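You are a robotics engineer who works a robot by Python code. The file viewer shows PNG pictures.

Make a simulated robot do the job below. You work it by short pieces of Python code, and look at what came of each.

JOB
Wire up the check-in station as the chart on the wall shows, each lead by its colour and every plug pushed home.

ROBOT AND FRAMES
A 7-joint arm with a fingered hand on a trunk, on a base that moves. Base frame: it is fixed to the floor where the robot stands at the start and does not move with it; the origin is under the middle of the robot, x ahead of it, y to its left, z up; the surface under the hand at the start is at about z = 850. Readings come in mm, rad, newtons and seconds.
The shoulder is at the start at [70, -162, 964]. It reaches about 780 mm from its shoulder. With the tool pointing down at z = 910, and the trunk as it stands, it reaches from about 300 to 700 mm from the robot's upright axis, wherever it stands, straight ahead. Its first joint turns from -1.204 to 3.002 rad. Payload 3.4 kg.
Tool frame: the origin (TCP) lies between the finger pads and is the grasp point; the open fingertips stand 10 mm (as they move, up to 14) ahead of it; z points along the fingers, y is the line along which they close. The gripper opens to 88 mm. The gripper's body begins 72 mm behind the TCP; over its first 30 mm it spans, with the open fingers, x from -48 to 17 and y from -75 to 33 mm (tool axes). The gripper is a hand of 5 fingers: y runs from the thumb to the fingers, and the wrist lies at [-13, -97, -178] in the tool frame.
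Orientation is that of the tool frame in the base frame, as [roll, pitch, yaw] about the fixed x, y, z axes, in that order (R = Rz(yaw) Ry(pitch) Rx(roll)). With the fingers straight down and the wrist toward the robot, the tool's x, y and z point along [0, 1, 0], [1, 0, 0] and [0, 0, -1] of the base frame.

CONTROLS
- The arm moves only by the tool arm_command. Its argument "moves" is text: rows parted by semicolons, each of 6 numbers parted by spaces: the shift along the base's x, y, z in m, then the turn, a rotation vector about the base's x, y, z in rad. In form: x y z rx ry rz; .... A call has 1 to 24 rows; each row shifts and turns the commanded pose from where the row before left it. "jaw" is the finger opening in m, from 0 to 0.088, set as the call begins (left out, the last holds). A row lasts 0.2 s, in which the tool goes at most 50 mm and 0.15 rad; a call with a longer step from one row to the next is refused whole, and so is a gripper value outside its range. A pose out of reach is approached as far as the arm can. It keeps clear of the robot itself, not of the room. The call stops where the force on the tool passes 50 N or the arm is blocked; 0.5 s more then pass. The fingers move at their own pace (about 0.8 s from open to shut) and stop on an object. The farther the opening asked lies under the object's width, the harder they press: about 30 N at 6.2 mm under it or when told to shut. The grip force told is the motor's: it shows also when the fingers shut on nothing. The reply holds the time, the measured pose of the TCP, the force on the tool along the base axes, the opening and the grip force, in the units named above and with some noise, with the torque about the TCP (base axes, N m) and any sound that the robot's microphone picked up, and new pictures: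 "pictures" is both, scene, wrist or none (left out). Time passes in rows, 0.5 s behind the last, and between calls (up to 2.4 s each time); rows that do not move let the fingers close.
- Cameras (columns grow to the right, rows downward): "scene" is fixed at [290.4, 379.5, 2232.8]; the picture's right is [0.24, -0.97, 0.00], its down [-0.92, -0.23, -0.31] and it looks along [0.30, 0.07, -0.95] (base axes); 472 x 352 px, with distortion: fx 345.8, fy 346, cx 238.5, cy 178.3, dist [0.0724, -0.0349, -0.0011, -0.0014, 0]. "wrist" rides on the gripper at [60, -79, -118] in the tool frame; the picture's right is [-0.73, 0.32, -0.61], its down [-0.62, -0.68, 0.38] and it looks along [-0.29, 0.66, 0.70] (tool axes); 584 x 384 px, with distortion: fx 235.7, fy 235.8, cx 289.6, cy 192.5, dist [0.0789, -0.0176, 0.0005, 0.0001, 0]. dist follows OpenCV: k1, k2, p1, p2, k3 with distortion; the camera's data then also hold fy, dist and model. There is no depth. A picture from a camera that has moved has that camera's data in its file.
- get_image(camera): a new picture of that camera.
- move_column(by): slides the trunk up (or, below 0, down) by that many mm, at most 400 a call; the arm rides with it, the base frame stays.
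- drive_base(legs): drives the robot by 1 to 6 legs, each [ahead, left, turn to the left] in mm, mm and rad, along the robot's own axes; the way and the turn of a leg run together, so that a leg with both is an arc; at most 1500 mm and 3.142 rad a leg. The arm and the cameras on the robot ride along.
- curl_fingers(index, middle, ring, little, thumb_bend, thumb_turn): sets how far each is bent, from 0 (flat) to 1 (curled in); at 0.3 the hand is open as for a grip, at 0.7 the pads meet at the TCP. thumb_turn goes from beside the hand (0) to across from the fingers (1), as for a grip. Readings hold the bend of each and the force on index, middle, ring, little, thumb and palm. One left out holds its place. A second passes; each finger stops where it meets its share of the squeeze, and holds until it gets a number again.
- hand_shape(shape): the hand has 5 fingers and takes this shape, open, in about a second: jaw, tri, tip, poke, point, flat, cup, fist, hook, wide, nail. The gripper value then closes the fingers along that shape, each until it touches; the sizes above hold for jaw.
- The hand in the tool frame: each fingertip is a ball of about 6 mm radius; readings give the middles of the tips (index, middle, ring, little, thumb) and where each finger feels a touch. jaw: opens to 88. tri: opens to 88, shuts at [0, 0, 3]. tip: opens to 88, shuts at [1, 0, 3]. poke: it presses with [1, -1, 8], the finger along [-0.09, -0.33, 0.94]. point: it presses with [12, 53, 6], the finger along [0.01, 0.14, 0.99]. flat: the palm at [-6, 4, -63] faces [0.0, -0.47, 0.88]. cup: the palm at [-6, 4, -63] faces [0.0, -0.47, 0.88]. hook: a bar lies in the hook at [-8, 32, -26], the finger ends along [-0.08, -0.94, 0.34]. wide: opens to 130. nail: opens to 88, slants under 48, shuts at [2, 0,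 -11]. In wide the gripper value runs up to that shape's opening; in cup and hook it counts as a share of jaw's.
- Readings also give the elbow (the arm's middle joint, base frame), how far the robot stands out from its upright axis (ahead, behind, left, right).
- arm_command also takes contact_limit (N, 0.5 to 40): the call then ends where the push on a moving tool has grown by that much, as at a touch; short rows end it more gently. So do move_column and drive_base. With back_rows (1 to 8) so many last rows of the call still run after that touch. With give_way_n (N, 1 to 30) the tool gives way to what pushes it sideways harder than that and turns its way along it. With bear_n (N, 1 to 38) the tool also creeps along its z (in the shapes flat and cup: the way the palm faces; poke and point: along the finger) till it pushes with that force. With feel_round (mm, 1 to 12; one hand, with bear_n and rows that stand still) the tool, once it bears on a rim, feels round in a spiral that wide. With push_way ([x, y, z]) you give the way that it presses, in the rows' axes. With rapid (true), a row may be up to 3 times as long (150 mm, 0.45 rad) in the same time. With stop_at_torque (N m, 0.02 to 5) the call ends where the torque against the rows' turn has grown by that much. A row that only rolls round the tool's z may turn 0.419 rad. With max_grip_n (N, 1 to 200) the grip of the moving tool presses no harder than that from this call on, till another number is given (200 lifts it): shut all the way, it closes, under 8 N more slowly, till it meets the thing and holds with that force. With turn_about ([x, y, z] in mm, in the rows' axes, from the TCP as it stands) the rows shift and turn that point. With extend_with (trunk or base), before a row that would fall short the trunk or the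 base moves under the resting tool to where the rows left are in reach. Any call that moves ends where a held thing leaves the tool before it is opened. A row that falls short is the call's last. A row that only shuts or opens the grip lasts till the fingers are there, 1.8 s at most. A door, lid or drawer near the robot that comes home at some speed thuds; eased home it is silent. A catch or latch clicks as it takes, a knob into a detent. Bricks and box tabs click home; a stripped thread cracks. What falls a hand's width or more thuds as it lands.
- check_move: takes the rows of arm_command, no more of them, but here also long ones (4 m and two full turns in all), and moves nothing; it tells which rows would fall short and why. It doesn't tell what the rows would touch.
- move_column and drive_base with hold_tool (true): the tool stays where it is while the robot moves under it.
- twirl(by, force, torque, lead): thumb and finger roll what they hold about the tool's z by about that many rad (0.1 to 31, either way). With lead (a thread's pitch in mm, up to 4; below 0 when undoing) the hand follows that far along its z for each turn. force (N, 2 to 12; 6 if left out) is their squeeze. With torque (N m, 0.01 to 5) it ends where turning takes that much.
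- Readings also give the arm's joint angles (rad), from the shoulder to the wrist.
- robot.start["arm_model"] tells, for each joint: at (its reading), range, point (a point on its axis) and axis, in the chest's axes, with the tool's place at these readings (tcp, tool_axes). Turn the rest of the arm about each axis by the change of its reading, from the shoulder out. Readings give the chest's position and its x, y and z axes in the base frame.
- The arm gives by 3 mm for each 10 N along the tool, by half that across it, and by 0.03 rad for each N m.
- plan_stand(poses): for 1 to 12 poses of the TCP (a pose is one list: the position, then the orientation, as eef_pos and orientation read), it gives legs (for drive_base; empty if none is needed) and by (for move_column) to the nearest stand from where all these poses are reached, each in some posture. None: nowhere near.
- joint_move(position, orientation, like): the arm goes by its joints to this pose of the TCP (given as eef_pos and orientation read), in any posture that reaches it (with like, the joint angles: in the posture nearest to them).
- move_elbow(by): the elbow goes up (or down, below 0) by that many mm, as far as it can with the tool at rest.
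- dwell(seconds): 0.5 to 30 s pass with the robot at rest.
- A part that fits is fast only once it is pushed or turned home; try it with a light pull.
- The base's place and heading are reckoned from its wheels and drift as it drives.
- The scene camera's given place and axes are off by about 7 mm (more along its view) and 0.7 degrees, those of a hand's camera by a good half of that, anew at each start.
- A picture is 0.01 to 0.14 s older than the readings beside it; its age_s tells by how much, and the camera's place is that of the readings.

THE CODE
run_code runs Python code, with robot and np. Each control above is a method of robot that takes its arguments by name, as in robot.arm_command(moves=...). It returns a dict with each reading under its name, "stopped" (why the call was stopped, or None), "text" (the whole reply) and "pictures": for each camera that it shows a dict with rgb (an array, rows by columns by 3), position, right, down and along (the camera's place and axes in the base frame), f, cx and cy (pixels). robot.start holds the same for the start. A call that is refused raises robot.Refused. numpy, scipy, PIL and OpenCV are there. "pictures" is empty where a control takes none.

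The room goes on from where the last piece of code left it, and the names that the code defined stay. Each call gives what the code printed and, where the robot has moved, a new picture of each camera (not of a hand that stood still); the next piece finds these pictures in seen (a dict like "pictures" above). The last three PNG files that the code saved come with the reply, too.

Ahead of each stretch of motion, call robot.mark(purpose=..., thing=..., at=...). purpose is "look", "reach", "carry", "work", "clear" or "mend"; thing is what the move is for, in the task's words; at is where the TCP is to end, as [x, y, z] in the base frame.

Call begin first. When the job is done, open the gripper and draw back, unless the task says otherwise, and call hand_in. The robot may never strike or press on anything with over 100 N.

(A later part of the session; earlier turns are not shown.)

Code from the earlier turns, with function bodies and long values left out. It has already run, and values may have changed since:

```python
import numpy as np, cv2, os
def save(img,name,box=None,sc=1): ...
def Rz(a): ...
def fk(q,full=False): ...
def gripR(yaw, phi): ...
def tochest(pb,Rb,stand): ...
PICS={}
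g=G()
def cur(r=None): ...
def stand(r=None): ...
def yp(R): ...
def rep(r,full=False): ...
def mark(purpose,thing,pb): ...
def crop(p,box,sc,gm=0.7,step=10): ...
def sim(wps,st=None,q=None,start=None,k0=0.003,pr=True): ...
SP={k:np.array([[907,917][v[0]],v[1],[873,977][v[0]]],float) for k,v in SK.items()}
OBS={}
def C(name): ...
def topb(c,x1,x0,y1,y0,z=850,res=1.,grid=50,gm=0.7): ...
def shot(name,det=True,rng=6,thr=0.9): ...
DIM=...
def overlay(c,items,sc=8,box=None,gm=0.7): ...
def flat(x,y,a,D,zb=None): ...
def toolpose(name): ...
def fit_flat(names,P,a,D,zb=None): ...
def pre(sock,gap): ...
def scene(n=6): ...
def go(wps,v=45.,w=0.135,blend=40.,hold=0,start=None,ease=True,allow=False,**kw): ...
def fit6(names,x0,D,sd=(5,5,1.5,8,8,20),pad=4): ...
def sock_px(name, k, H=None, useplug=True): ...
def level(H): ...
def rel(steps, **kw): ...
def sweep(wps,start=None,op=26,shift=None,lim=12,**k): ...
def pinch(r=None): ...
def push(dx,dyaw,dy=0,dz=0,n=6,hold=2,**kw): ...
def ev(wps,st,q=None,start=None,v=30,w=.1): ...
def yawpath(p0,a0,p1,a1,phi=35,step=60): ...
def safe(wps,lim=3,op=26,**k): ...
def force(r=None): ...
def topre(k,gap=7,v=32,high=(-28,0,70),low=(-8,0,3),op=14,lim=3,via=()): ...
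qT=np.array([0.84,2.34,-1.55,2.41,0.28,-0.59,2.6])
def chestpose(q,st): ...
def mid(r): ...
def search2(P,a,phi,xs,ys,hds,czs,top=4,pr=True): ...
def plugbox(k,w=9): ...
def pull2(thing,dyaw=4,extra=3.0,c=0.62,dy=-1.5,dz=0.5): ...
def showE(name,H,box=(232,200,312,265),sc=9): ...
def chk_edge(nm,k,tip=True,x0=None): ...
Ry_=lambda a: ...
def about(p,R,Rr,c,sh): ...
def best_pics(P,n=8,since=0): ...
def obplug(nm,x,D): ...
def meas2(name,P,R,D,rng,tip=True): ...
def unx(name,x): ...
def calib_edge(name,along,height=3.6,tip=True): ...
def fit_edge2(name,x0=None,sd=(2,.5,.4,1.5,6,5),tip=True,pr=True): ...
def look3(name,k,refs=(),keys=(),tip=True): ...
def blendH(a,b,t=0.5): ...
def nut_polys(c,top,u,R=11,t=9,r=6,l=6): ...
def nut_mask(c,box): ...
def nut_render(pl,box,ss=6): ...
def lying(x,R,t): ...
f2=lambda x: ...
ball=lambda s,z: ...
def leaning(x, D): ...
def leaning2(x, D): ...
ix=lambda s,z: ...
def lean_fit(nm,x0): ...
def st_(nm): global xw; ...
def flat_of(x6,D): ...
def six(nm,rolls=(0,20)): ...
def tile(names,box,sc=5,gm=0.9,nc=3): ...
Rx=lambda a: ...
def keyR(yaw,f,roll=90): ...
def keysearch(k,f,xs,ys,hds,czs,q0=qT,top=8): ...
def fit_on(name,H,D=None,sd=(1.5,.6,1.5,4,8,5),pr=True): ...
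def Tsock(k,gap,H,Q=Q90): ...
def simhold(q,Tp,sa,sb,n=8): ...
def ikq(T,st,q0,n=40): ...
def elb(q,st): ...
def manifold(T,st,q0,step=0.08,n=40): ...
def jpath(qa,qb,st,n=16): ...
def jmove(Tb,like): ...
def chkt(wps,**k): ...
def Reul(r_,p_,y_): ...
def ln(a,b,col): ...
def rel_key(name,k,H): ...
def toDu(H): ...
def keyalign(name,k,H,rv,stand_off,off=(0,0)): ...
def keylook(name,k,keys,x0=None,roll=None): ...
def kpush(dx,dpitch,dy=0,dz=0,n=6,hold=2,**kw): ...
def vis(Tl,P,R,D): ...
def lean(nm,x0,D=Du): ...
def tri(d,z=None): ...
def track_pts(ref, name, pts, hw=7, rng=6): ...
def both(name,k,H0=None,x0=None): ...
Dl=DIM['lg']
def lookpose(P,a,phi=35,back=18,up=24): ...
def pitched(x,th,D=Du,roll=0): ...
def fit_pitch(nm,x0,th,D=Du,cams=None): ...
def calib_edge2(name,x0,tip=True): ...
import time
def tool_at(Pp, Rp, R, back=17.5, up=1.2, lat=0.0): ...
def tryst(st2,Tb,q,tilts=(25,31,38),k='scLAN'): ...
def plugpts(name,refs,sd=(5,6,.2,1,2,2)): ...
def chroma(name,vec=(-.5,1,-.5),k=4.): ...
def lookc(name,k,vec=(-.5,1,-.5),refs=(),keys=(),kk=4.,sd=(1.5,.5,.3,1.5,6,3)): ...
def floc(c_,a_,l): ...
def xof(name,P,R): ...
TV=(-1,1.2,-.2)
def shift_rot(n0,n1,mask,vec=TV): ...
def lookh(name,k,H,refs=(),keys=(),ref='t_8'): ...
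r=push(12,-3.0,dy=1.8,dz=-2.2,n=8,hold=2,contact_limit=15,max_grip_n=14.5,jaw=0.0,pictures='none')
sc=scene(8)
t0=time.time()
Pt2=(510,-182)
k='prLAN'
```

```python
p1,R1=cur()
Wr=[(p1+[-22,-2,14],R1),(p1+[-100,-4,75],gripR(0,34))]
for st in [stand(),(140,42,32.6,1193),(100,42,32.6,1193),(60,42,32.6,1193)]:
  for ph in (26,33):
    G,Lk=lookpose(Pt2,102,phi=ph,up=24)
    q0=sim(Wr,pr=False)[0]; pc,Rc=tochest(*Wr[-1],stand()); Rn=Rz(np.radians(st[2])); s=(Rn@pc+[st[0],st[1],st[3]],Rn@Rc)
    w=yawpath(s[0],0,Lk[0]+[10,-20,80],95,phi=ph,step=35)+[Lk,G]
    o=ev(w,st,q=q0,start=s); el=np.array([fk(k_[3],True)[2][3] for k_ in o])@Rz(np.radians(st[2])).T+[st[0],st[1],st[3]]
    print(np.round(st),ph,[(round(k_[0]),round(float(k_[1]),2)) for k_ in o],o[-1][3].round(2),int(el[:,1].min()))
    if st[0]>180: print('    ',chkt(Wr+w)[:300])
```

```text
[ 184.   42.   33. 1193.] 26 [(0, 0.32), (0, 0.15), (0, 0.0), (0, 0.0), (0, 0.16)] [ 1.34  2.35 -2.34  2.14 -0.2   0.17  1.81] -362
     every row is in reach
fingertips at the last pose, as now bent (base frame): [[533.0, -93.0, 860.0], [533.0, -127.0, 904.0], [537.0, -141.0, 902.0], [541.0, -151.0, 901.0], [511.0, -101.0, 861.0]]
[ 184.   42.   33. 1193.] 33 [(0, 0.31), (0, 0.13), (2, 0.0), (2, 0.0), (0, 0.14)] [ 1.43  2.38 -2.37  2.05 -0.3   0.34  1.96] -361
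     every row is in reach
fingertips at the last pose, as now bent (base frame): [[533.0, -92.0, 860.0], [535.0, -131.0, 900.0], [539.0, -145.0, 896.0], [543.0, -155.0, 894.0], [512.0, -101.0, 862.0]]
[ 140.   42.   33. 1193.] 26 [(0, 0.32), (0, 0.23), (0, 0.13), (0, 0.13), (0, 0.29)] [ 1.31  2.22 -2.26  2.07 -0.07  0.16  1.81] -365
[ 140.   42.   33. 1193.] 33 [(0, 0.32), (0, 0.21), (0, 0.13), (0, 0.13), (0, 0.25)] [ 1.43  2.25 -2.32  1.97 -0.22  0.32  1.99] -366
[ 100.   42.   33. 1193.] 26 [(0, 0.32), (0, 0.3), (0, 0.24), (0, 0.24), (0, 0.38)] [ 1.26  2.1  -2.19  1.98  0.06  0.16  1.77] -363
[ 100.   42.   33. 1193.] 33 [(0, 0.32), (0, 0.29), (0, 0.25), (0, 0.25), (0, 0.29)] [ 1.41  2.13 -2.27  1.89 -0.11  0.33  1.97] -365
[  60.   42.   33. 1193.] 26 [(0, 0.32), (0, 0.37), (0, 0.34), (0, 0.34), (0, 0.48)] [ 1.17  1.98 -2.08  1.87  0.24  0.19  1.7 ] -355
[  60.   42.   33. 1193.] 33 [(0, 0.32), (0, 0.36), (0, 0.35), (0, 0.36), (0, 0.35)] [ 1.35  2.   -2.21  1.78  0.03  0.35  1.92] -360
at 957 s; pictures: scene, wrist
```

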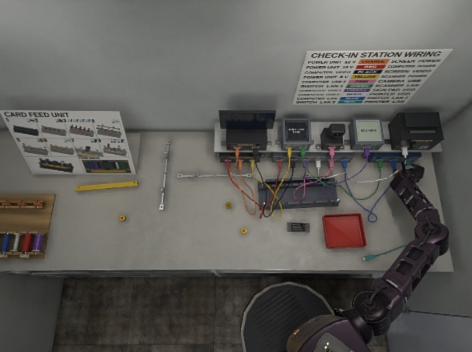

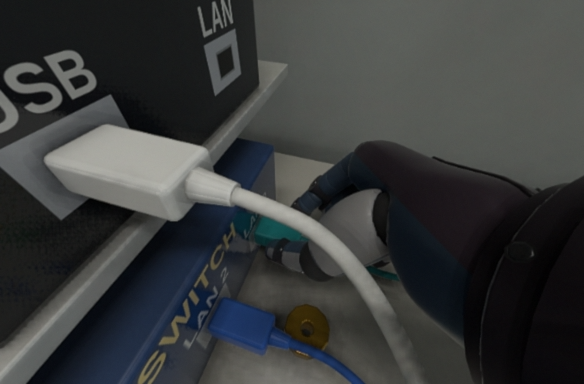

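```python
G,Lk=lookpose(Pt2,103,phi=33,up=26)
Wr=[(p1+[-20,-2,16],R1),(p1+[-100,-4,70],gripR(2,34))]
w=[(np.array([680,-335,950.]),gripR(42,33)),(np.array([575,-255,930.]),gripR(82,33)),Lk]
sim(Wr+w+[G]); safe(Wr+w+[G],op=28)
mark('clear','teal plug in SWITCH LAN 3',Wr[-1][0])
rel([(1.5,0,0.3),(0,0,0)],jaw=0.026,pictures='none')
go(Wr,v=30,blend=12,pictures='none'); plugbox('LAN3')
shot('t_13',det=False)
mark('reach','teal lead, second plug',G[0])
go(w,jaw=0.032,hold=1,pictures='none')
shot('s_1',det=False); c=C('s_1')
xs,e=fit_flat(['s_1'],Pt2,104,Dl); print(xs.round(1),e)
x6,e6=fit6(['s_1'],np.r_[xs[0],xs[1],g.zb+5.2,0,0,xs[2]],Dl); print(x6.round(1),e6)
box=(230,205,320,280)
save(np.hstack([overlay(c,[flat(*xs,Dl)+(Dl,)],box=box,sc=9),crop(c,box,9)]),'a.png'); save(PICS['t_13']['rgb'],'b.png')
```

```text
[ 864. -388.  895.] err 0.0 marg 0.25 [ 0.95  1.52 -1.59  1.19  0.66 -0.85  2.75] elbow [ 525. -296. 1167.] low 1148.0
   [ 784. -390.  949.] err 0.0 marg 0.25 [ 0.96  1.86 -1.56  1.65  0.67 -0.95  2.68] elbow [ 452. -339. 1228.] low 1167.0
   [ 680. -335.  950.] err 0.0 marg 0.32 [ 1.06  2.23 -1.85  1.99  0.16 -0.35  2.59] elbow [ 342. -357. 1269.] low 1228.0
   [ 575. -255.  930.] err 0.0 marg 0.14 [ 1.24  2.43 -2.07  2.07 -0.2   0.22  2.27] elbow [ 271. -356. 1251.] low 1251.0
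   [ 508. -205.  887.] err 0.0 marg 0.13 [ 1.34  2.42 -2.27  2.09 -0.32  0.39  2.  ] elbow [ 265. -358. 1226.] low 1226.0
   [ 514. -200.  861.] err 0.0 marg 0.14 [ 1.43  2.37 -2.36  2.04 -0.3   0.35  1.96] elbow [ 277. -362. 1203.] low 1203.0
   clearance: {'tray': (11, 1, [514.0, -200.0, 861.0])}
t 957.8 tcp [ 883.1 -385.8  879.9] yaw/tilt/roll [-1.7, 38.4, 0.0] F [1.1 0.2 0.3] w 23.6 gf 0.0 q [ 0.95  1.43 -1.6   1.04  0.69 -0.8   2.71] stop: None
     joints allow a turn about the tool's z of: [0.698, -0.698]
     stops so far: 1, the hardest at 54 N
    [0.0, 0.0, 0.0, 0.0, 0.1, 0.0] [1.3, 20.4, 4.2] [1.5, -20.1, 3.0]
t 959.5 tcp [ 782.3 -390.7  949.6] yaw/tilt/roll [2.0, 34.0, 0.1] F [ 0.4  0.1 -0.1] w 24.6 gf 0.0 q [ 0.95  1.87 -1.54  1.66  0.68 -0.95  2.69] stop: None
     joints allow a turn about the tool's z of: [1.396, -1.396]
     stops so far: 1, the hardest at 54 N
t 963.6 tcp [ 508.6 -204.7  886.8] yaw/tilt/roll [102.7, 32.8, -0.2] F [ 0.4 -0.1  0. ] w 28.9 gf 0.0 q [ 1.36  2.43 -2.27  2.09 -0.37  0.38  2.05] stop: None
     joints allow a turn about the tool's z of: [3.84, -1.571]
     stops so far: 1, the hardest at 54 N
[ 507.9 -178.4  106. ] 0.5978907568215905
[ 508.9 -178.3  854.     1.4    7.   102.6] 0.5399244883121654
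at 964 s; pictures: scene, wrist, a.png, b.png
```

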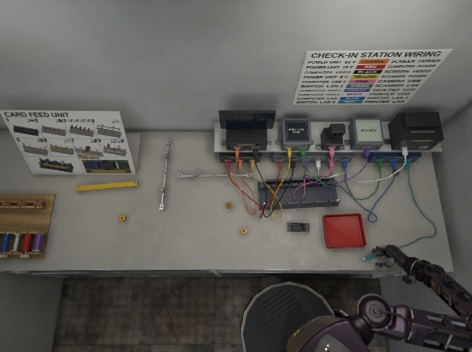

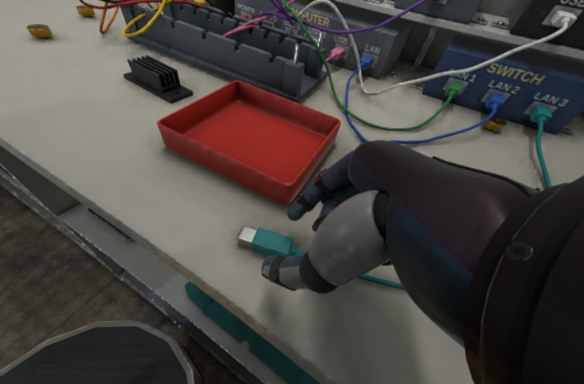

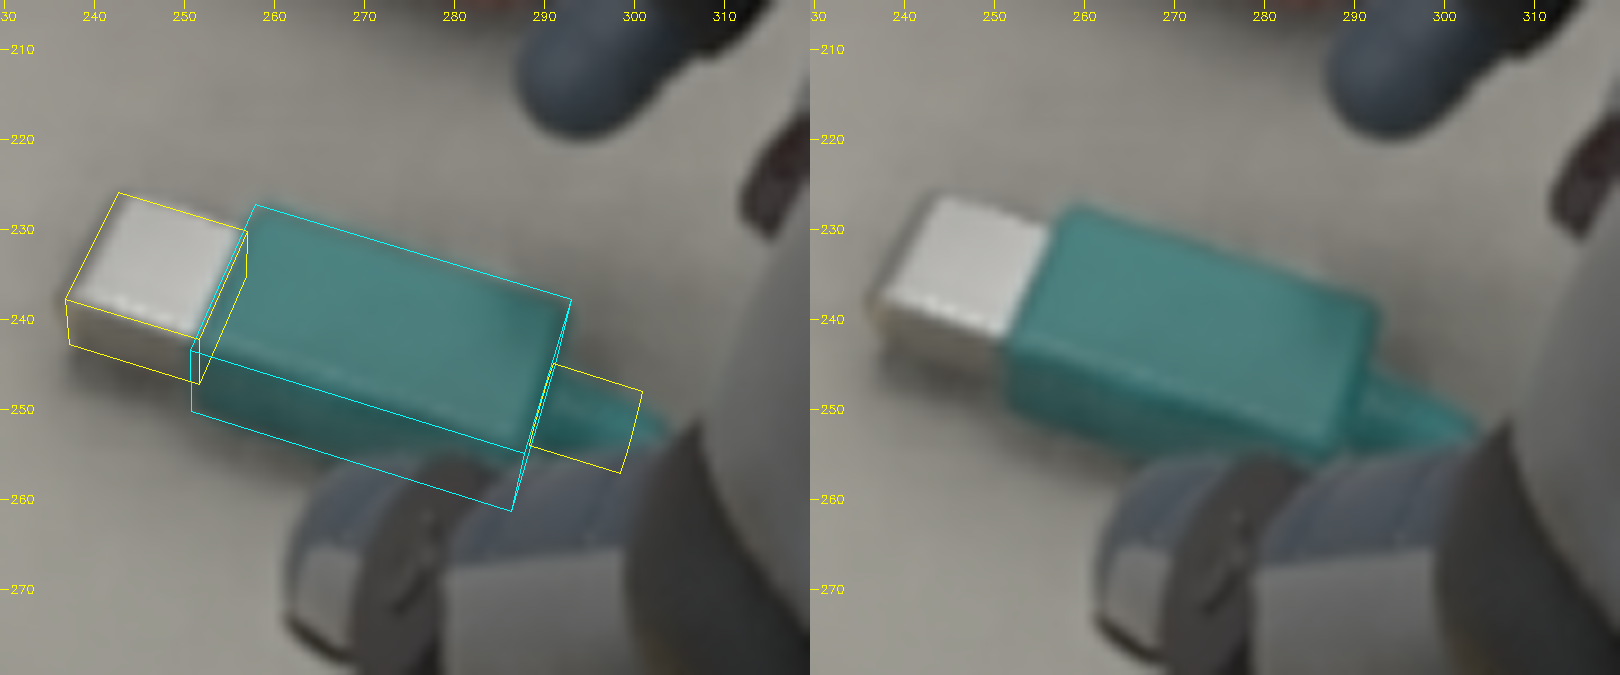

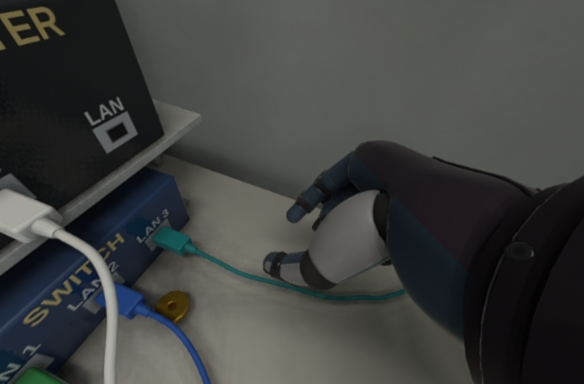

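```python
Pp,Rp=flat(*xs,Dl); Rg=gripR(xs[2]-2.5,33); G=(tool_at(Pp,Rp,Rg,back=18,up=2.9,lat=0.6),Rg); t0=toolpose('s_1'); print(G[0].round(1),sweep([G],op=27,start=t0))
r=go([(G[0]+[0,0,11]+(t0[0]-G[0])*[0.1,0.1,0],G[1]),G],v=12,blend=6,start=t0,hold=1,jaw=0.027,pictures='none')
print(r['finger forces'],r.get('touch'))
shot('s_2',det=False); c=C('s_2'); xsb,e1=fit_flat(['s_2'],xs[:2],xs[2],Dl); P_,R_=flat(*xsb,Dl)
p_,Rt=toolpose('s_2'); ft=np.array(g.r['fingertips']); print(xsb.round(1),'index',(R_.T@(p_+Rt@ft[0]-P_)).round(1),'thumb',(R_.T@(p_+Rt@ft[4]-P_)).round(1),p_.round(1))
box=(228,195,320,270); save(overlay(c,[flat(*xsb,Dl)+(Dl,)],box=box,sc=8),'a.png')
```

```text
clearance: {'tray': (11, 1, [514.0, -197.0, 861.0])}
[ 514.  -197.4  861.3] 10.647360277257885
t 964.7 tcp [ 515.4 -196.2  861. ] yaw/tilt/roll [103.6, 33.2, 0.2] F [ 0.1 -0.   0. ] w 26.3 gf 0.1 q [ 1.44  2.37 -2.36  2.04 -0.37  0.36  2.02] stop: None
     joints allow a turn about the tool's z of: [3.84, -1.745]
     stops so far: 1, the hardest at 54 N
[0.0, 0.1, 0.1, 0.0, 0.1, 0.0] None
[ 508.6 -178.6  106.3] index [-17.5 -21.1   1. ] thumb [-16.5  19.5   2.8] [ 514.6 -196.7  860.8]
at 965 s; pictures: scene, wrist, a.png
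```

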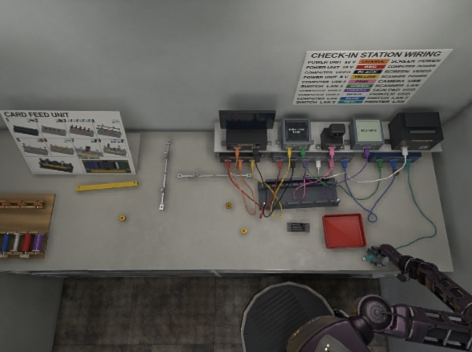

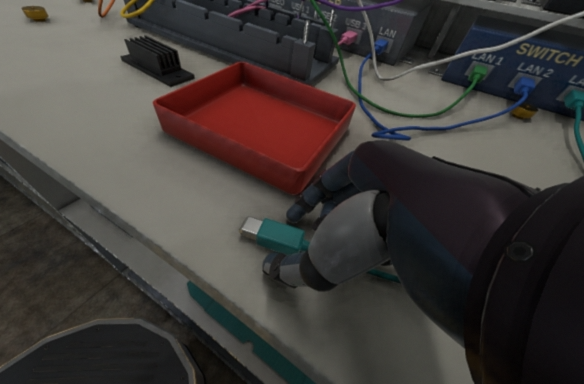

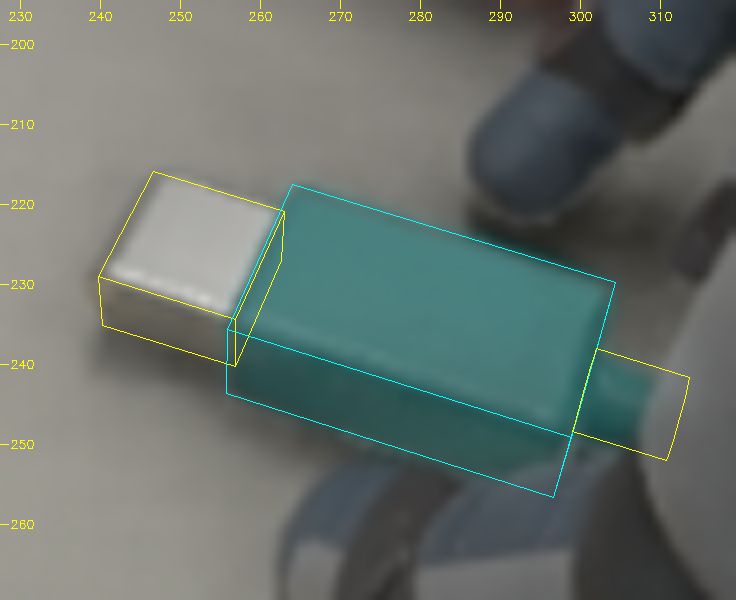

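```python
r=rep(robot.arm_command(moves='0 0 0 0 0 0',jaw=0.0,max_grip_n=7,pictures='none')); print('   ',r['finger forces'],r['fingertips'][0],r['fingertips'][4])
r=rep(robot.arm_command(moves='0 0 0 0 0 0',jaw=0.0,max_grip_n=10.5,pictures='none')); print('   ',r['finger forces'],r['fingertips'][0],r['fingertips'][4])
shot('s_3',det=False); c=C('s_3')
x3,e=fit_flat(['s_3'],xsb[:2],xsb[2],Dl); x0=xof('s_3',*flat(*x3,Dl)); print(x3.round(1),e,x0.round(1))
n_=chroma('s_3',TV,3.); Hc=fit_edge2(n_,x0=x0,sd=(2,.5,.5,2,6,5),tip=False)
save(np.hstack([overlay(c,[flat(*x3,Dl)+(Dl,)],box=box,sc=8),showE('s_3',Hc,box=box,sc=8)]),'a.png')
```

```text
t 965.9 tcp [ 515.2 -196.3  861. ] yaw/tilt/roll [103.7, 33.1, 0.3] F [0.8 0.  0. ] w 9.3 gf 6.9 q [ 1.44  2.37 -2.36  2.05 -0.37  0.35  2.02] stop: None
     mean force: [0.22, -0.01, 0.37]
     touch: [[0.1, 7.3, 4.3], -, -, -, [0.0, -10.0, 3.1]]
     joints allow a turn about the tool's z of: [3.84, -1.745]
     stops so far: 1, the hardest at 54 N
    [7.3, 0.0, 0.0, 0.0, 7.3, 0.0] [1.7, 9.2, 4.1] [0.1, -13.8, 2.8]
t 966.6 tcp [ 515.3 -196.2  861.1] yaw/tilt/roll [103.7, 33.1, 0.3] F [-0.1  0.1 -0.1] w 8.1 gf 10.3 q [ 1.44  2.37 -2.36  2.05 -0.37  0.35  2.02] stop: None
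     mean force: [0.09, 0.01, 0.02]
     touch: [[-0.2, 5.1, 4.7], -, -, -, [0.3, -10.3, 3.5]]
     joints allow a turn about the tool's z of: [3.84, -1.745]
     stops so far: 1, the hardest at 54 N
    [11.2, 0.1, 0.0, 0.0, 10.9, 0.1] [1.7, 9.2, 4.1] [0.1, -13.8, 2.8]
[ 506.3 -179.2  107.5] 0.6679214514615054 [-16.4  -0.3   2.2  -0.4  -1.9   3.8]
   edge2 s_3_c 21 [-16.8  -0.1   2.3  -0.2  -0.6   3.4] +- [0.2 0.3 0.5 2.  2.1 1.2] med 0.05 px
at 967 s; pictures: scene, wrist, a.png
```

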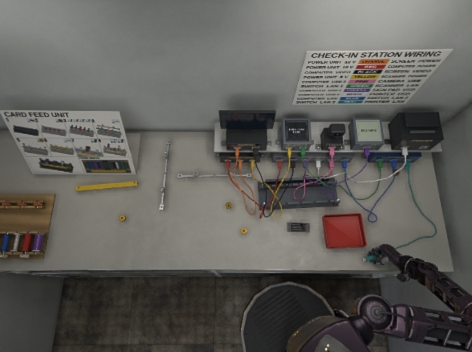

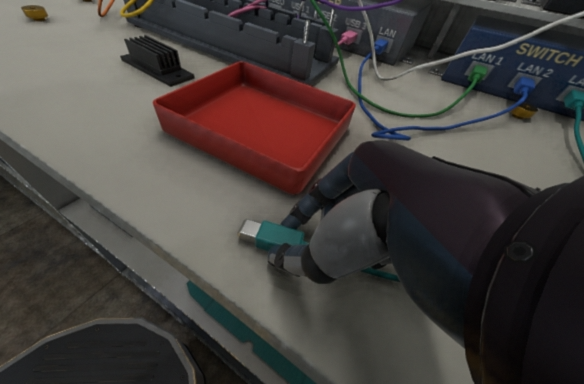

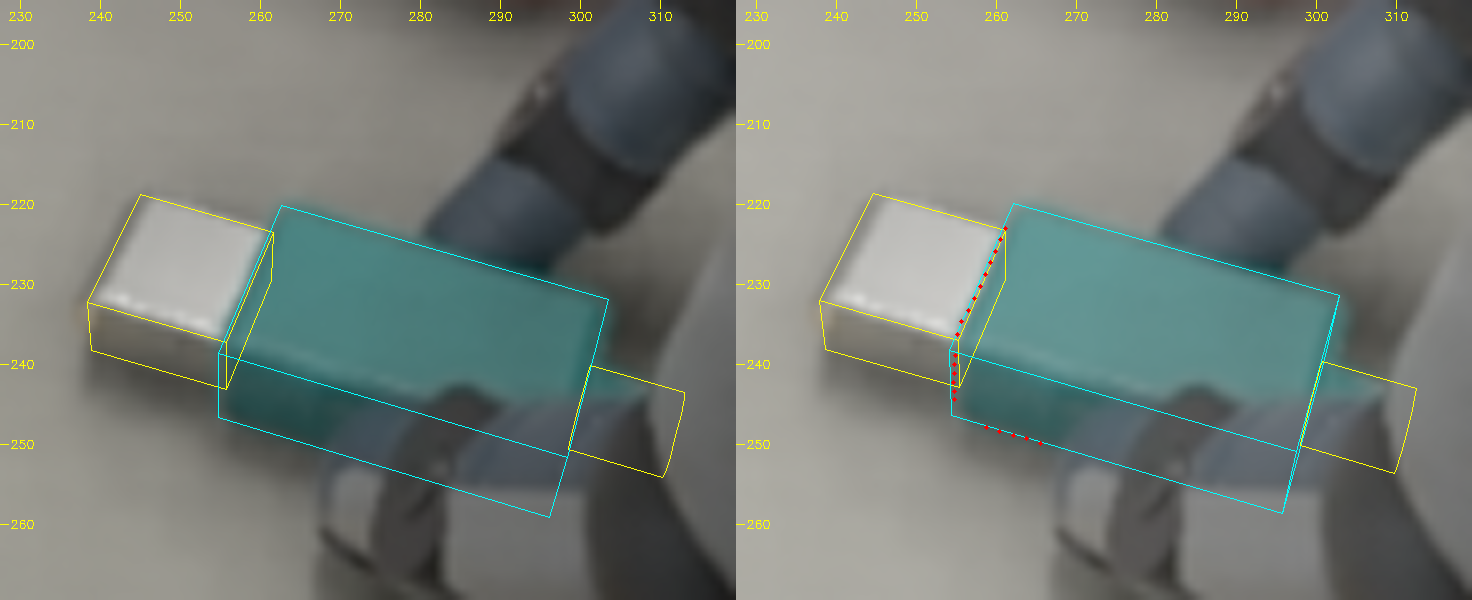

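```python
Hc=calib_edge2(n_,[-16.6,-0.25,2.2,-0.4,-1.5,3.7],tip=False); g.H=g.H0=Hc
Tp=pre('prLAN',7); print(Tp[0].round(1),yp(Tp[1]))
p1,R1=cur()
W=[(p1+[8,-10,45],gripR(101,33)),(np.array([610,-275,970.]),gripR(62,33)),(np.array([720,-360,1015.]),gripR(22,33)),(Tp[0]+[-65,0,35],Tp[1])]
for tilt in (26,33): sim([(SP['prLAN']+[-45,0,5],gripR(-4,tilt)),(SP['prLAN']+[-14,0,3],gripR(-7,tilt))],q=sim(W,pr=False)[0],start=W[-1])
sim(W); safe(W,op=14)
mark('carry','teal plug to PRINTER LAN',Tp[0])
go(W,v=38,w=0.12,hold=1,pictures='none')
print(g.r['finger forces'],g.r['fingertips'][0],g.r['fingertips'][4])
save(lookc('s_4','prLAN',vec=TV,kk=3.,keys=('prLAN',),sd=(1.5,.5,.4,2,6,4)),'a.png'); print(OBS['s_4'].keys())
```

```text
edge s_3_c 27 [-16.8  -0.2   2.2  -0.4  -1.5   3.7] +- [0.1 0.  0.  0.  0.1 0.1] med 0.17 px
[ 882.6 -408.8  976. ] (np.float64(-3.7), np.float64(33.5), np.float64(0.3))
   [ 876. -406.  976.] err 0.0 marg 0.22 [ 0.69  1.46 -0.8   0.98  0.8  -1.19  2.05] elbow [ 534. -287. 1167.] low 1167.0
   [ 907. -406.  974.] err 0.0 marg 0.20 [ 0.96  1.23 -0.76  0.61  0.57 -1.19  1.86] elbow [ 576. -237. 1144.] low 1144.0
   [ 876. -406.  976.] err 0.0 marg 0.35 [ 0.63  1.55 -0.91  1.11  0.81 -1.06  2.29] elbow [ 521. -300. 1182.] low 1182.0
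   [ 907. -406.  974.] err 0.0 marg 0.29 [ 0.8   1.34 -0.81  0.82  0.66 -1.12  2.11] elbow [ 554. -265. 1148.] low 1148.0
   [ 523. -206.  906.] err 0.0 marg 0.15 [ 1.29  2.41 -2.19  2.11 -0.31  0.37  2.08] elbow [ 270. -358. 1239.] low 1201.0
   [ 610. -275.  970.] err 0.0 marg 0.12 [ 1.1   2.44 -1.9   2.19  0.05 -0.1   2.38] elbow [ 280. -349. 1287.] low 1239.0
   [ 720. -360. 1015.] err 0.0 marg 0.13 [ 0.74  2.22 -1.45  1.98  0.61 -0.61  2.62] elbow [ 379. -337. 1319.] low 1287.0
   [ 818. -409. 1011.] err 0.0 marg 0.35 [ 0.59  1.85 -1.07  1.47  0.92 -1.02  2.5 ] elbow [ 474. -325. 1253.] low 1253.0
   clearance: {'tray': (11, 6, [515.0, -196.0, 861.0])}
t 971.2 tcp [ 817.1 -408.5 1011.9] yaw/tilt/roll [-3.6, 33.6, -0.0] F [ 0.5 -0.1 -0.1] w 6.9 gf 10.2 q [ 0.62  1.86 -1.1   1.49  0.91 -1.03  2.51] stop: None
     touch: [[-0.2, 7.6, 4.1], -, -, -, [0.6, -8.9, 3.1]]
     joints allow a turn about the tool's z of: [0.698, -1.396]
     stops so far: 1, the hardest at 54 N
[10.4, 0.0, 0.1, 0.1, 10.4, 0.1] [-0.7, 10.0, 4.5] [0.0, -12.9, 2.8]
   loc2 s_4 0 [-0.  -0.4  0.2] [0.01 0.   0.01] rms 0.11
   edge2 s_4_c 27 [-18.   -0.    2.   -0.3  -3.5   4. ] +- [0.1 0.3 0.4 1.9 1.9 1.1] med 0.07 px
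   [1 refs] tip-sock [-72.6  -1.5  35.9] normal -19.5 [-0.2 -2.2  0.4] pinch [-102.5   -1.3   36.7] tcp fused-read [-0.3 -0.3 -0.5]
dict_keys(['prLAN'])
at 971 s; pictures: scene, wrist, a.png
```

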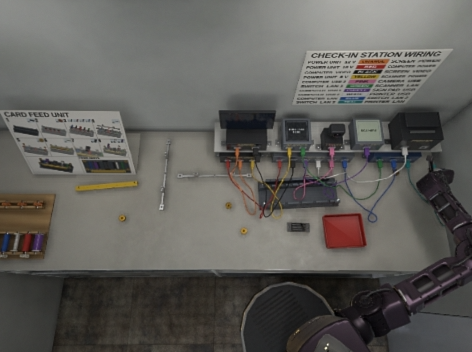

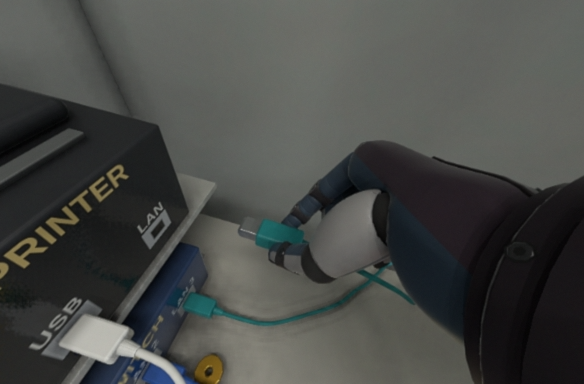

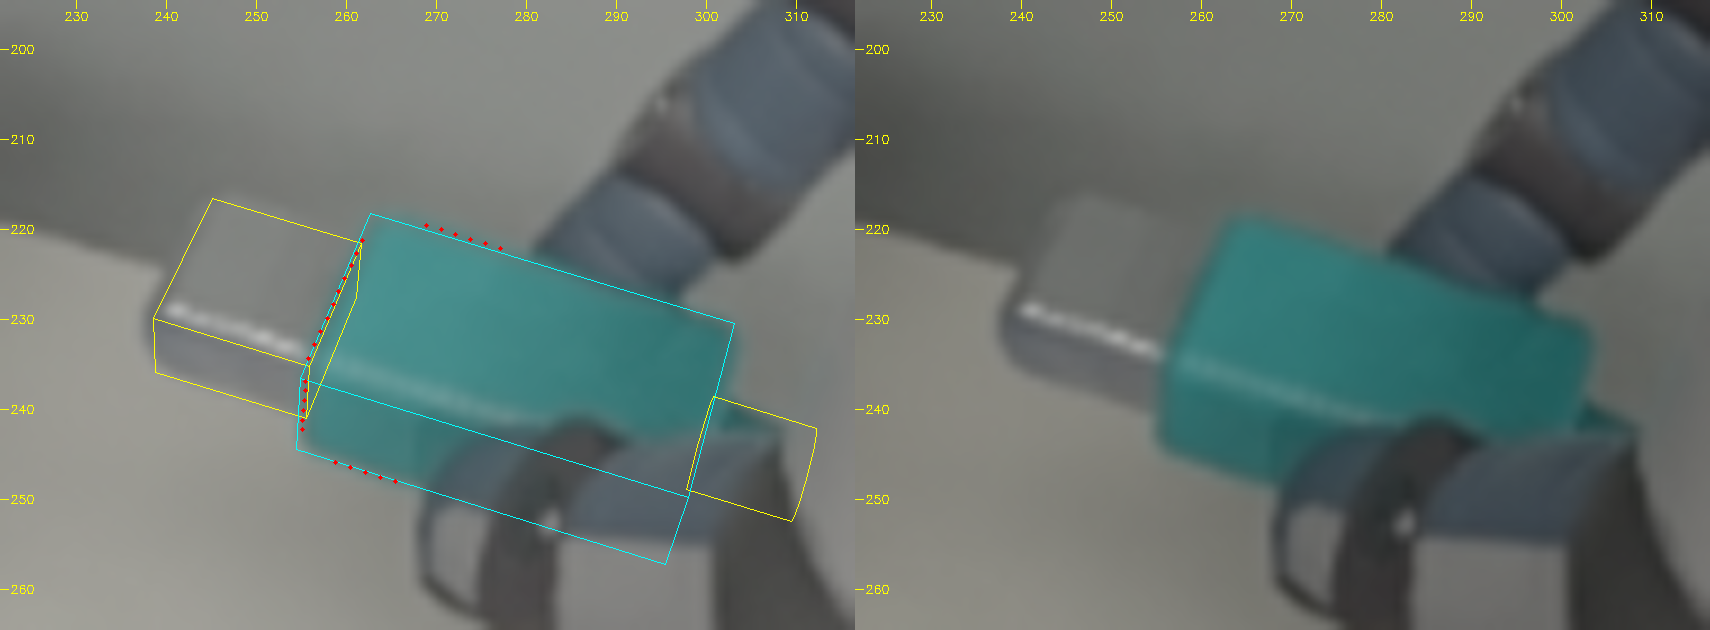

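```python
g.H=level(g.Hc); Tp=pre('prLAN',6); mark('carry','teal plug to PRINTER LAN',Tp[0])
topre('prLAN',gap=6,high=(-35,0,18),low=(-12,0,2))
save(lookc('s_5','prLAN',vec=TV,kk=3.,keys=('prLAN',),refs=(),sd=(1.5,.5,.4,2,6,4)),'a.png'); print(OBS['s_5'].keys(),g.r['fingertips'][0],g.r['fingertips'][4],sock_px('s_5','prLAN',g.Hc))
```

```text
pre [ 883.5 -407.1  976.7] (np.float64(-4.0), np.float64(31.5), np.float64(-0.2))
   clearance: {'printer': (8, 16, [903.0, -407.0, 977.0])}
t 972.6 tcp [ 883.5 -409.2  976.1] yaw/tilt/roll [-4.1, 31.4, -0.1] F [ 0.9 -0.3  0. ] w 7.0 gf 10.9 q [ 0.68  1.51 -0.89  1.03  0.8  -1.1   2.19] stop: None
     touch: [[-0.4, 8.0, 4.1], -, -, -, [0.3, -9.5, 1.6]]
     joints allow a turn about the tool's z of: [0.524, -1.222]
     stops so far: 1, the hardest at 54 N
   edge2 s_5_c 25 [-18.1   0.1   2.   -0.4  -4.1   4.4] +- [0.1 0.3 0.4 1.9 1.9 1.1] med 0.08 px
   [0 refs] tip-sock [-5.5 -0.9 -0.4] normal -0.6 [-0.2 -0.6  0.3] pinch [-35.6  -0.6   1.4] tcp fused-read [ 0.3  1.1 -0. ]
dict_keys([]) [-0.7, 10.0, 4.5] [0.0, -12.9, 2.8] (array([234.13736329, 224.09022798]), array([ 0.81145873, -0.35571537]), np.float64(0.720808825971414))
at 973 s; pictures: scene, wrist, a.png
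```

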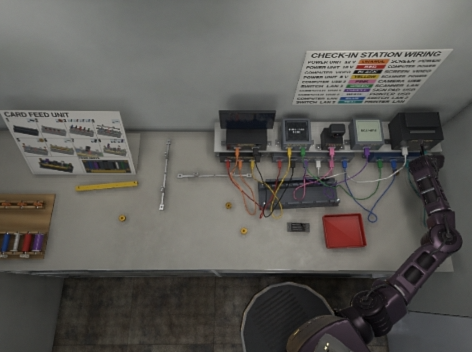

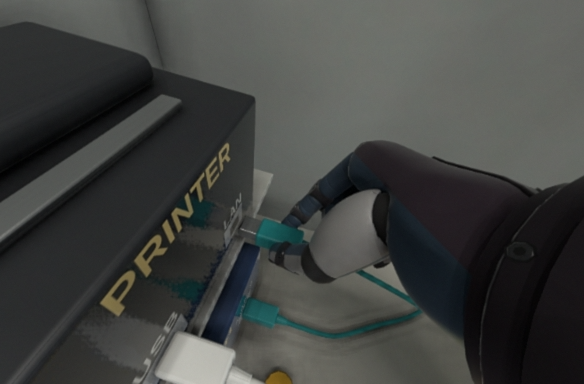

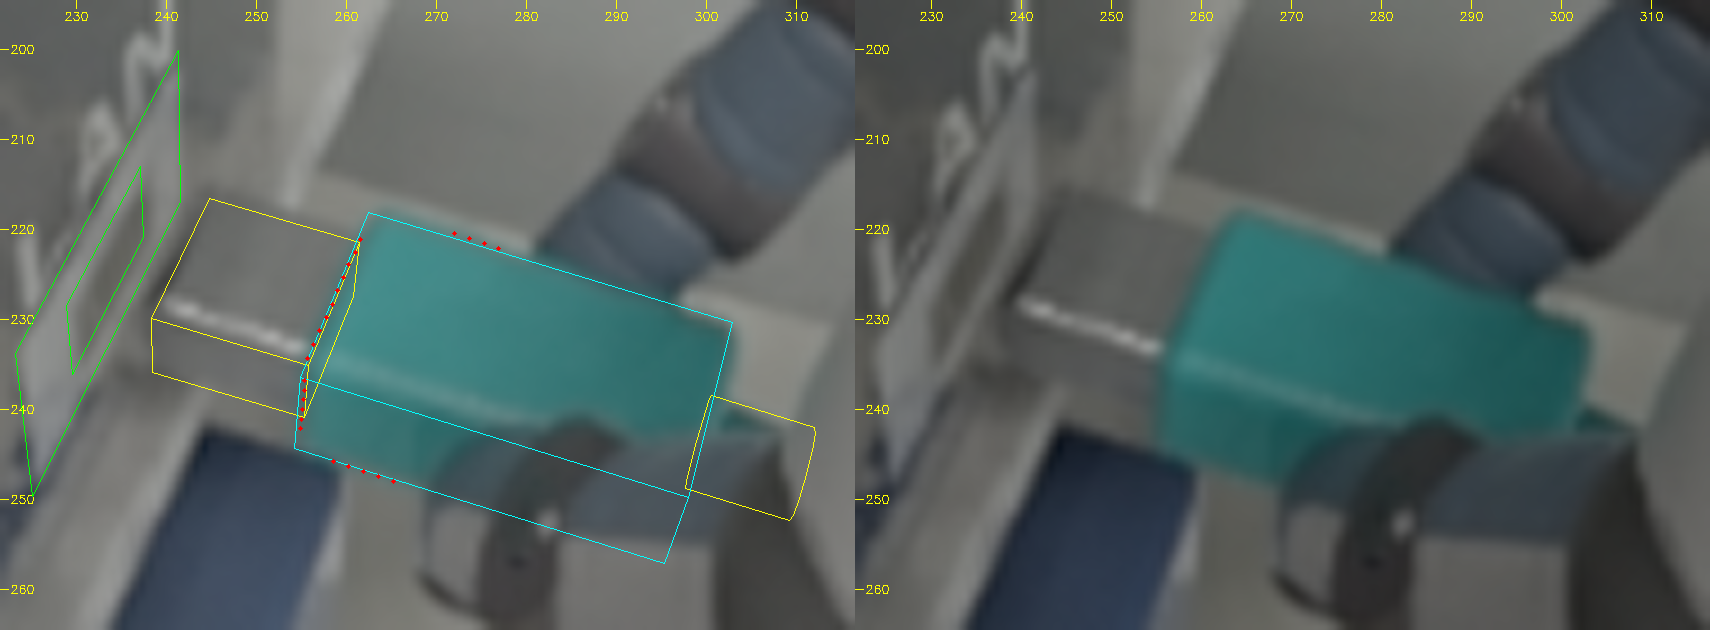

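```python
mark('work','teal plug into PRINTER LAN',cur()[0]+[17,0,0])
r=rel([(1.5,0.7,0.2)]+[(1.6,0,0)]*9,contact_limit=4.5,pictures='none')
save(lookc('s_6','prLAN',vec=TV,kk=3.,keys=(),refs=(('LAN3',Dl),),sd=(2,.5,.4,2,6,4)),'a.png')
```

```text
t 975.2 tcp [ 897.1 -407.2  976.6] yaw/tilt/roll [-4.1, 31.5, -0.2] F [-2.8  0.4  0.8] w 7.0 gf 9.9 q [ 0.74  1.44 -0.86  0.94  0.75 -1.1   2.12] stop: stopped in row 10: the force on the tool changed by as much as was asked; the commanded pose now lies on the row's line, as far along as the tool got
     touch: [[0.1, 6.5, 4.3], -, -, -, [-0.1, -8.9, 2.4]]
     joints allow a turn about the tool's z of: [0.349, -1.047]
     stops so far: 1, the hardest at 54 N
     stopped in row 10: the force on the tool changed by as much as was asked; the commanded pose now lies on the row's line, as far along as the tool got
    [10.5, 0.0, 0.0, 0.0, 10.7, 0.0] [0.9, 10.2, 4.1] [-0.7, -12.5, 2.0]
   loc2 s_6 0 [ 0.1 -1.1  0.2] [ 0.04  0.01 -0.  ] rms 0.26
   edge2 s_6_c 25 [-17.3  -0.3   2.2  -0.4  -3.8   7.3] +- [0.1 0.3 0.4 1.9 1.9 1.1] med 0.12 px
   [1 refs] tip-sock [6.3 1.  0.3] normal 0.7 [-0.2 -0.3  3.2] pinch [-22.8  -1.    2.3] tcp fused-read [-0.5 -1.  -0.3]
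at 975 s; pictures: scene, wrist, a.png
```

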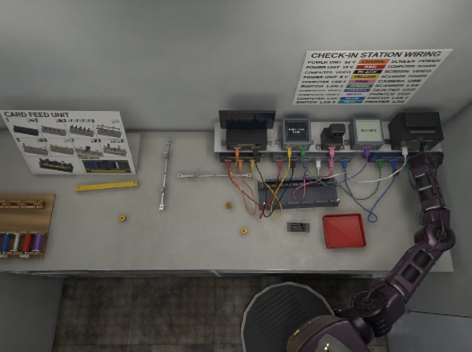

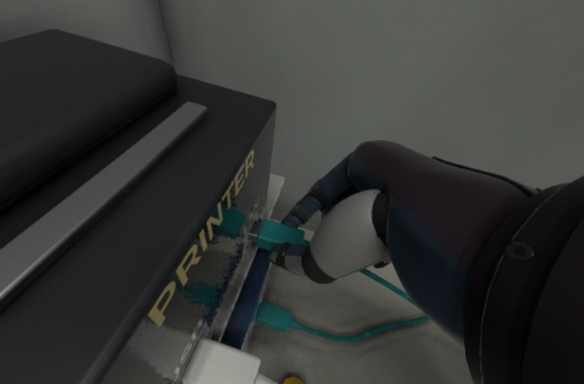

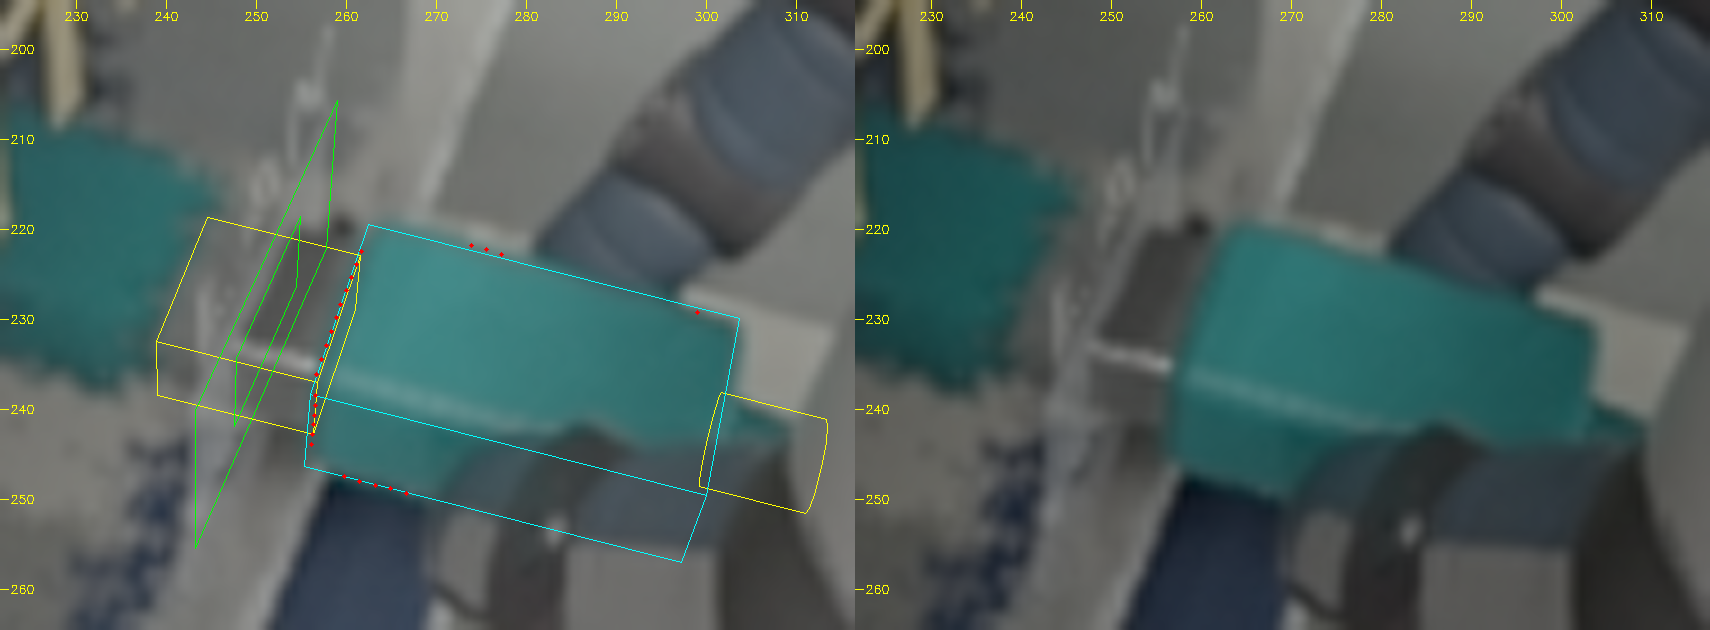

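```python
mark('work','teal plug: push home in PRINTER LAN',cur()[0]+[7,0,0])
r=push(11,-3.0,dy=2.2,dz=-1.0,n=8,hold=2,contact_limit=15,max_grip_n=14.5,jaw=0.0,pictures='none')
print('snap' in r['text'])
save(lookc('s_7','prLAN',vec=TV,kk=3.,keys=(),refs=(('LAN3',Dl),),sd=(3,.5,.4,2,6,4)),'a.png'); print(force())
```

```text
t 977.3 tcp [ 902.3 -406.8  976.6] yaw/tilt/roll [-7.2, 31.2, -0.2] F [-11.4   0.3  -0.8] w 8.2 gf 14.6 q [ 0.84  1.35 -0.84  0.81  0.67 -1.15  2.07] stop: None
     mean force: [-11.75, -2.07, 0.22]
     touch: [[0.9, 6.0, 3.9], -, -, -, [-1.3, -8.1, 1.6]]
     joints allow a turn about the tool's z of: [0.175, -1.222]
     heard: snap
     stops so far: 1, the hardest at 54 N
    [15.0, 0.1, 0.0, 0.0, 15.2, 0.0] [0.9, 10.2, 4.1] [-0.8, -11.8, 1.7] M [-0.014  0.033 -0.02 ]
   pinch [ 904.  -406.2  974.1] line -0.2
True
   loc2 s_7 0 [ 0.6 -0.4  0.1] [ 0.01  0.02 -0.01] rms 0.20
   edge2 s_7_c 28 [-18.   -0.3   2.2  -0.2  -4.5   8.3] +- [0.1 0.3 0.4 2.  1.9 1.2] med 0.12 px
   [1 refs] tip-sock [13.3  0.7  1. ] normal 0.0 [ 0.2 -0.7  1.2] pinch [-16.6  -0.4   2.9] tcp fused-read [ 0.6 -0.4  0.2]
[-11.928478    0.2425132   0.22     ]
at 977 s; pictures: scene, wrist, a.png
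```

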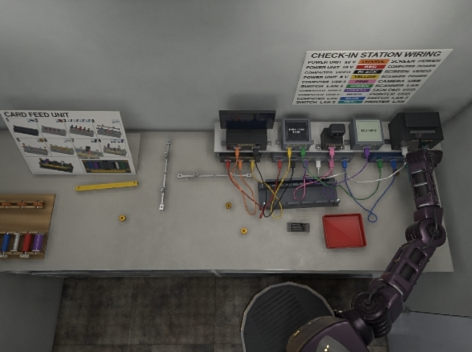

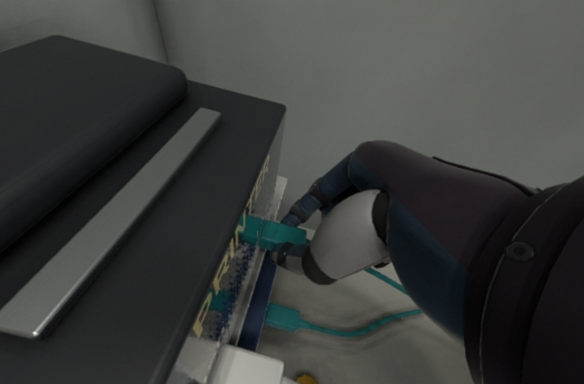

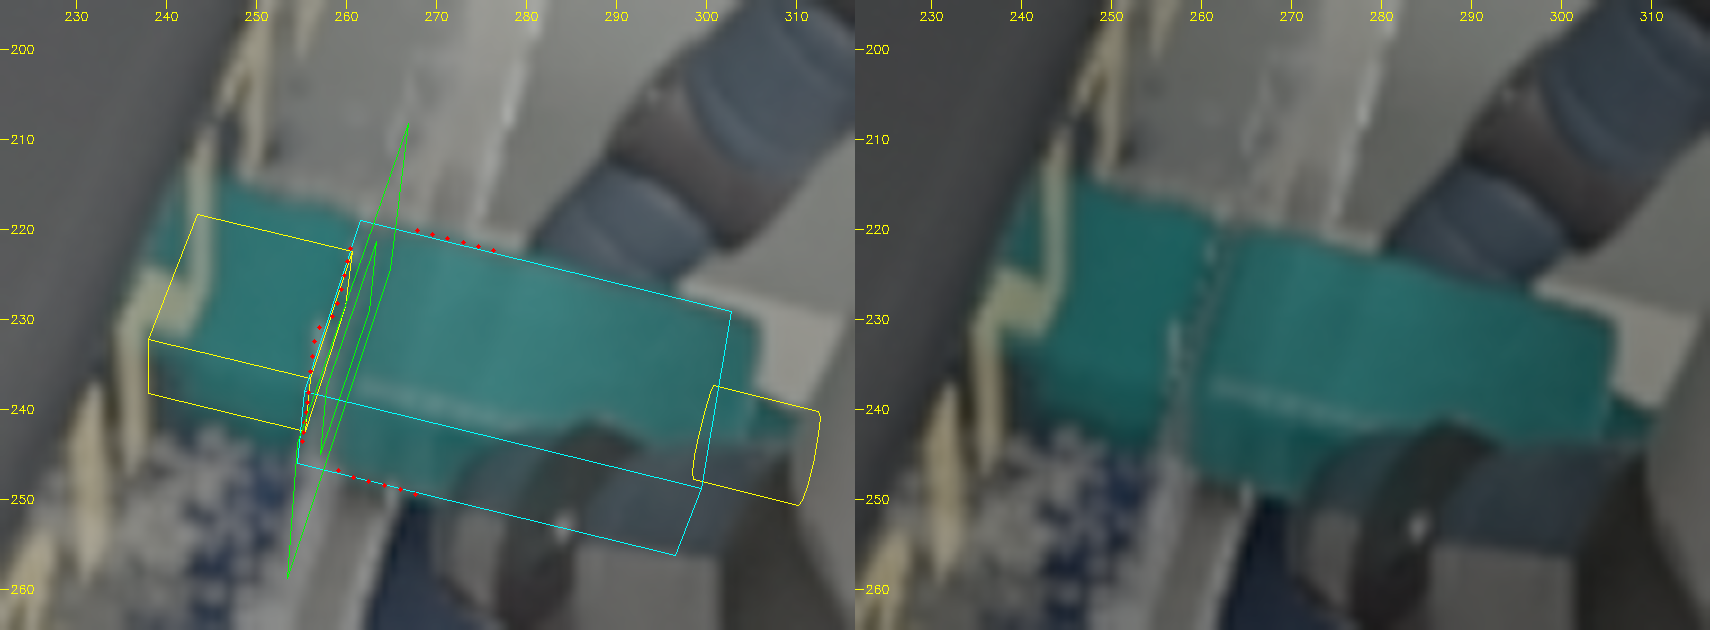

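```python
pull2('teal plug in PRINTER LAN',dyaw=3.5,extra=3.3,dy=-2.2,dz=0.8)
F=force(); pn=pinch()[0]-SP['prLAN']; print(F,pn)
save(lookc('s_8','prLAN',vec=TV,kk=3.,keys=(),refs=(('LAN3',Dl),),sd=(3,.5,.4,2,6,4)),'a.png')
if F[0]>1.5 and pn[0]>-19.5:
    p1,R1=cur(); W=[(p1+[-12,0,18],R1),(p1+[-90,5,80],gripR(3,33)),(np.array([700,-320,1085.]),gripR(40,38)),(np.array([620,-230,1075.]),gripR(72,42))]
    sim(W); safe(W,op=28)
    mark('clear','teal plug in PRINTER LAN',W[-1][0])
    rel([(1.5,0,0.3),(0,0,0)],jaw=0.028,pictures='none')
    go(W,v=36,blend=16,pictures='none'); plugbox('prLAN')
    shot('z_1',det=False)
```

```text
t 978.6 tcp [ 898.8 -407.3  974.8] yaw/tilt/roll [-3.5, 31.3, -0.3] F [ 4.2 -1.  -0.5] w 8.6 gf 14.4 q [ 0.74  1.44 -0.85  0.94  0.75 -1.1   2.11] stop: None
     mean force: [4.18, -0.55, 0.14]
     touch: [[2.7, 6.9, 4.4], -, -, -, [2.7, -9.2, 2.6]]
     joints allow a turn about the tool's z of: [0.349, -1.047]
     stops so far: 1, the hardest at 54 N
    [14.6, 0.0, 0.1, 0.0, 13.2, 0.1] [1.8, 10.4, 4.0] [2.9, -12.9, 1.7] M [-0.057  0.021  0.04 ]
   pinch [ 902.3 -406.3  973.6] line -2.9
   PULL [ 4.  -1.3  0.1] pinch moved -1.6
[ 3.99460063 -1.34835671  0.14      ] [-18.79996757  -0.07682952   2.18860195]
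   loc2 s_8 0 [ 0.7 -0.6  0.2] [ 0.02  0.02 -0.01] rms 0.25
   edge2 s_8_c 25 [-17.8  -0.2   2.2  -0.1  -2.9   3.3] +- [0.1 0.3 0.4 1.9 2.  1.2] med 0.07 px
   [1 refs] tip-sock [11.   0.2 -0.6] normal 0.5 [-0.2  0.8 -0.2] pinch [-18.6   0.2   1.9] tcp fused-read [ 0.2  0.2 -0.3]
   [ 887. -407.  993.] err 0.0 marg 0.29 [ 0.71  1.5  -0.85  1.02  0.79 -1.13  2.13] elbow [ 530. -292. 1174.] low 1157.0
   [ 809. -402. 1055.] err 0.0 marg 0.29 [ 0.63  1.97 -1.06  1.56  1.   -0.96  2.35] elbow [ 448. -329. 1281.] low 1174.0
   [ 700. -320. 1085.] err 0.0 marg 0.13 [ 0.81  2.44 -1.41  2.06  0.9  -0.29  2.14] elbow [ 318. -326. 1347.] low 1281.0
   [ 620. -230. 1075.] err 0.5 marg 0.00 [ 0.73  2.57 -1.59  2.21  0.75  0.31  1.94] elbow [ 295. -306. 1376.] low 1347.0
   clearance: all over 12
t 979.5 tcp [ 899.  -406.1  975.6] yaw/tilt/roll [-3.6, 31.2, -0.1] F [-0.2 -0.3  0.1] w 31.9 gf 0.1 q [ 0.74  1.43 -0.84  0.92  0.74 -1.1   2.1 ] stop: None
     joints allow a turn about the tool's z of: [0.349, -1.047]
     stops so far: 1, the hardest at 54 N
    [0.0, 0.0, 0.0, 0.1, 0.0, 0.0] [1.4, 21.0, 3.1] [2.6, -22.4, 1.8]
t 983.6 tcp [ 617.5 -231.3 1075.3] yaw/tilt/roll [72.0, 42.3, 0.0] F [ 0.4 -0.2  0.5] w 31.1 gf 0.1 q [ 0.2   2.56 -1.62  2.21  1.35  0.78  1.45] stop: None
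     joints allow a turn about the tool's z of: [0.0, -1.571]
     stops so far: 1, the hardest at 54 N
at 984 s; pictures: scene, wrist, a.png
```

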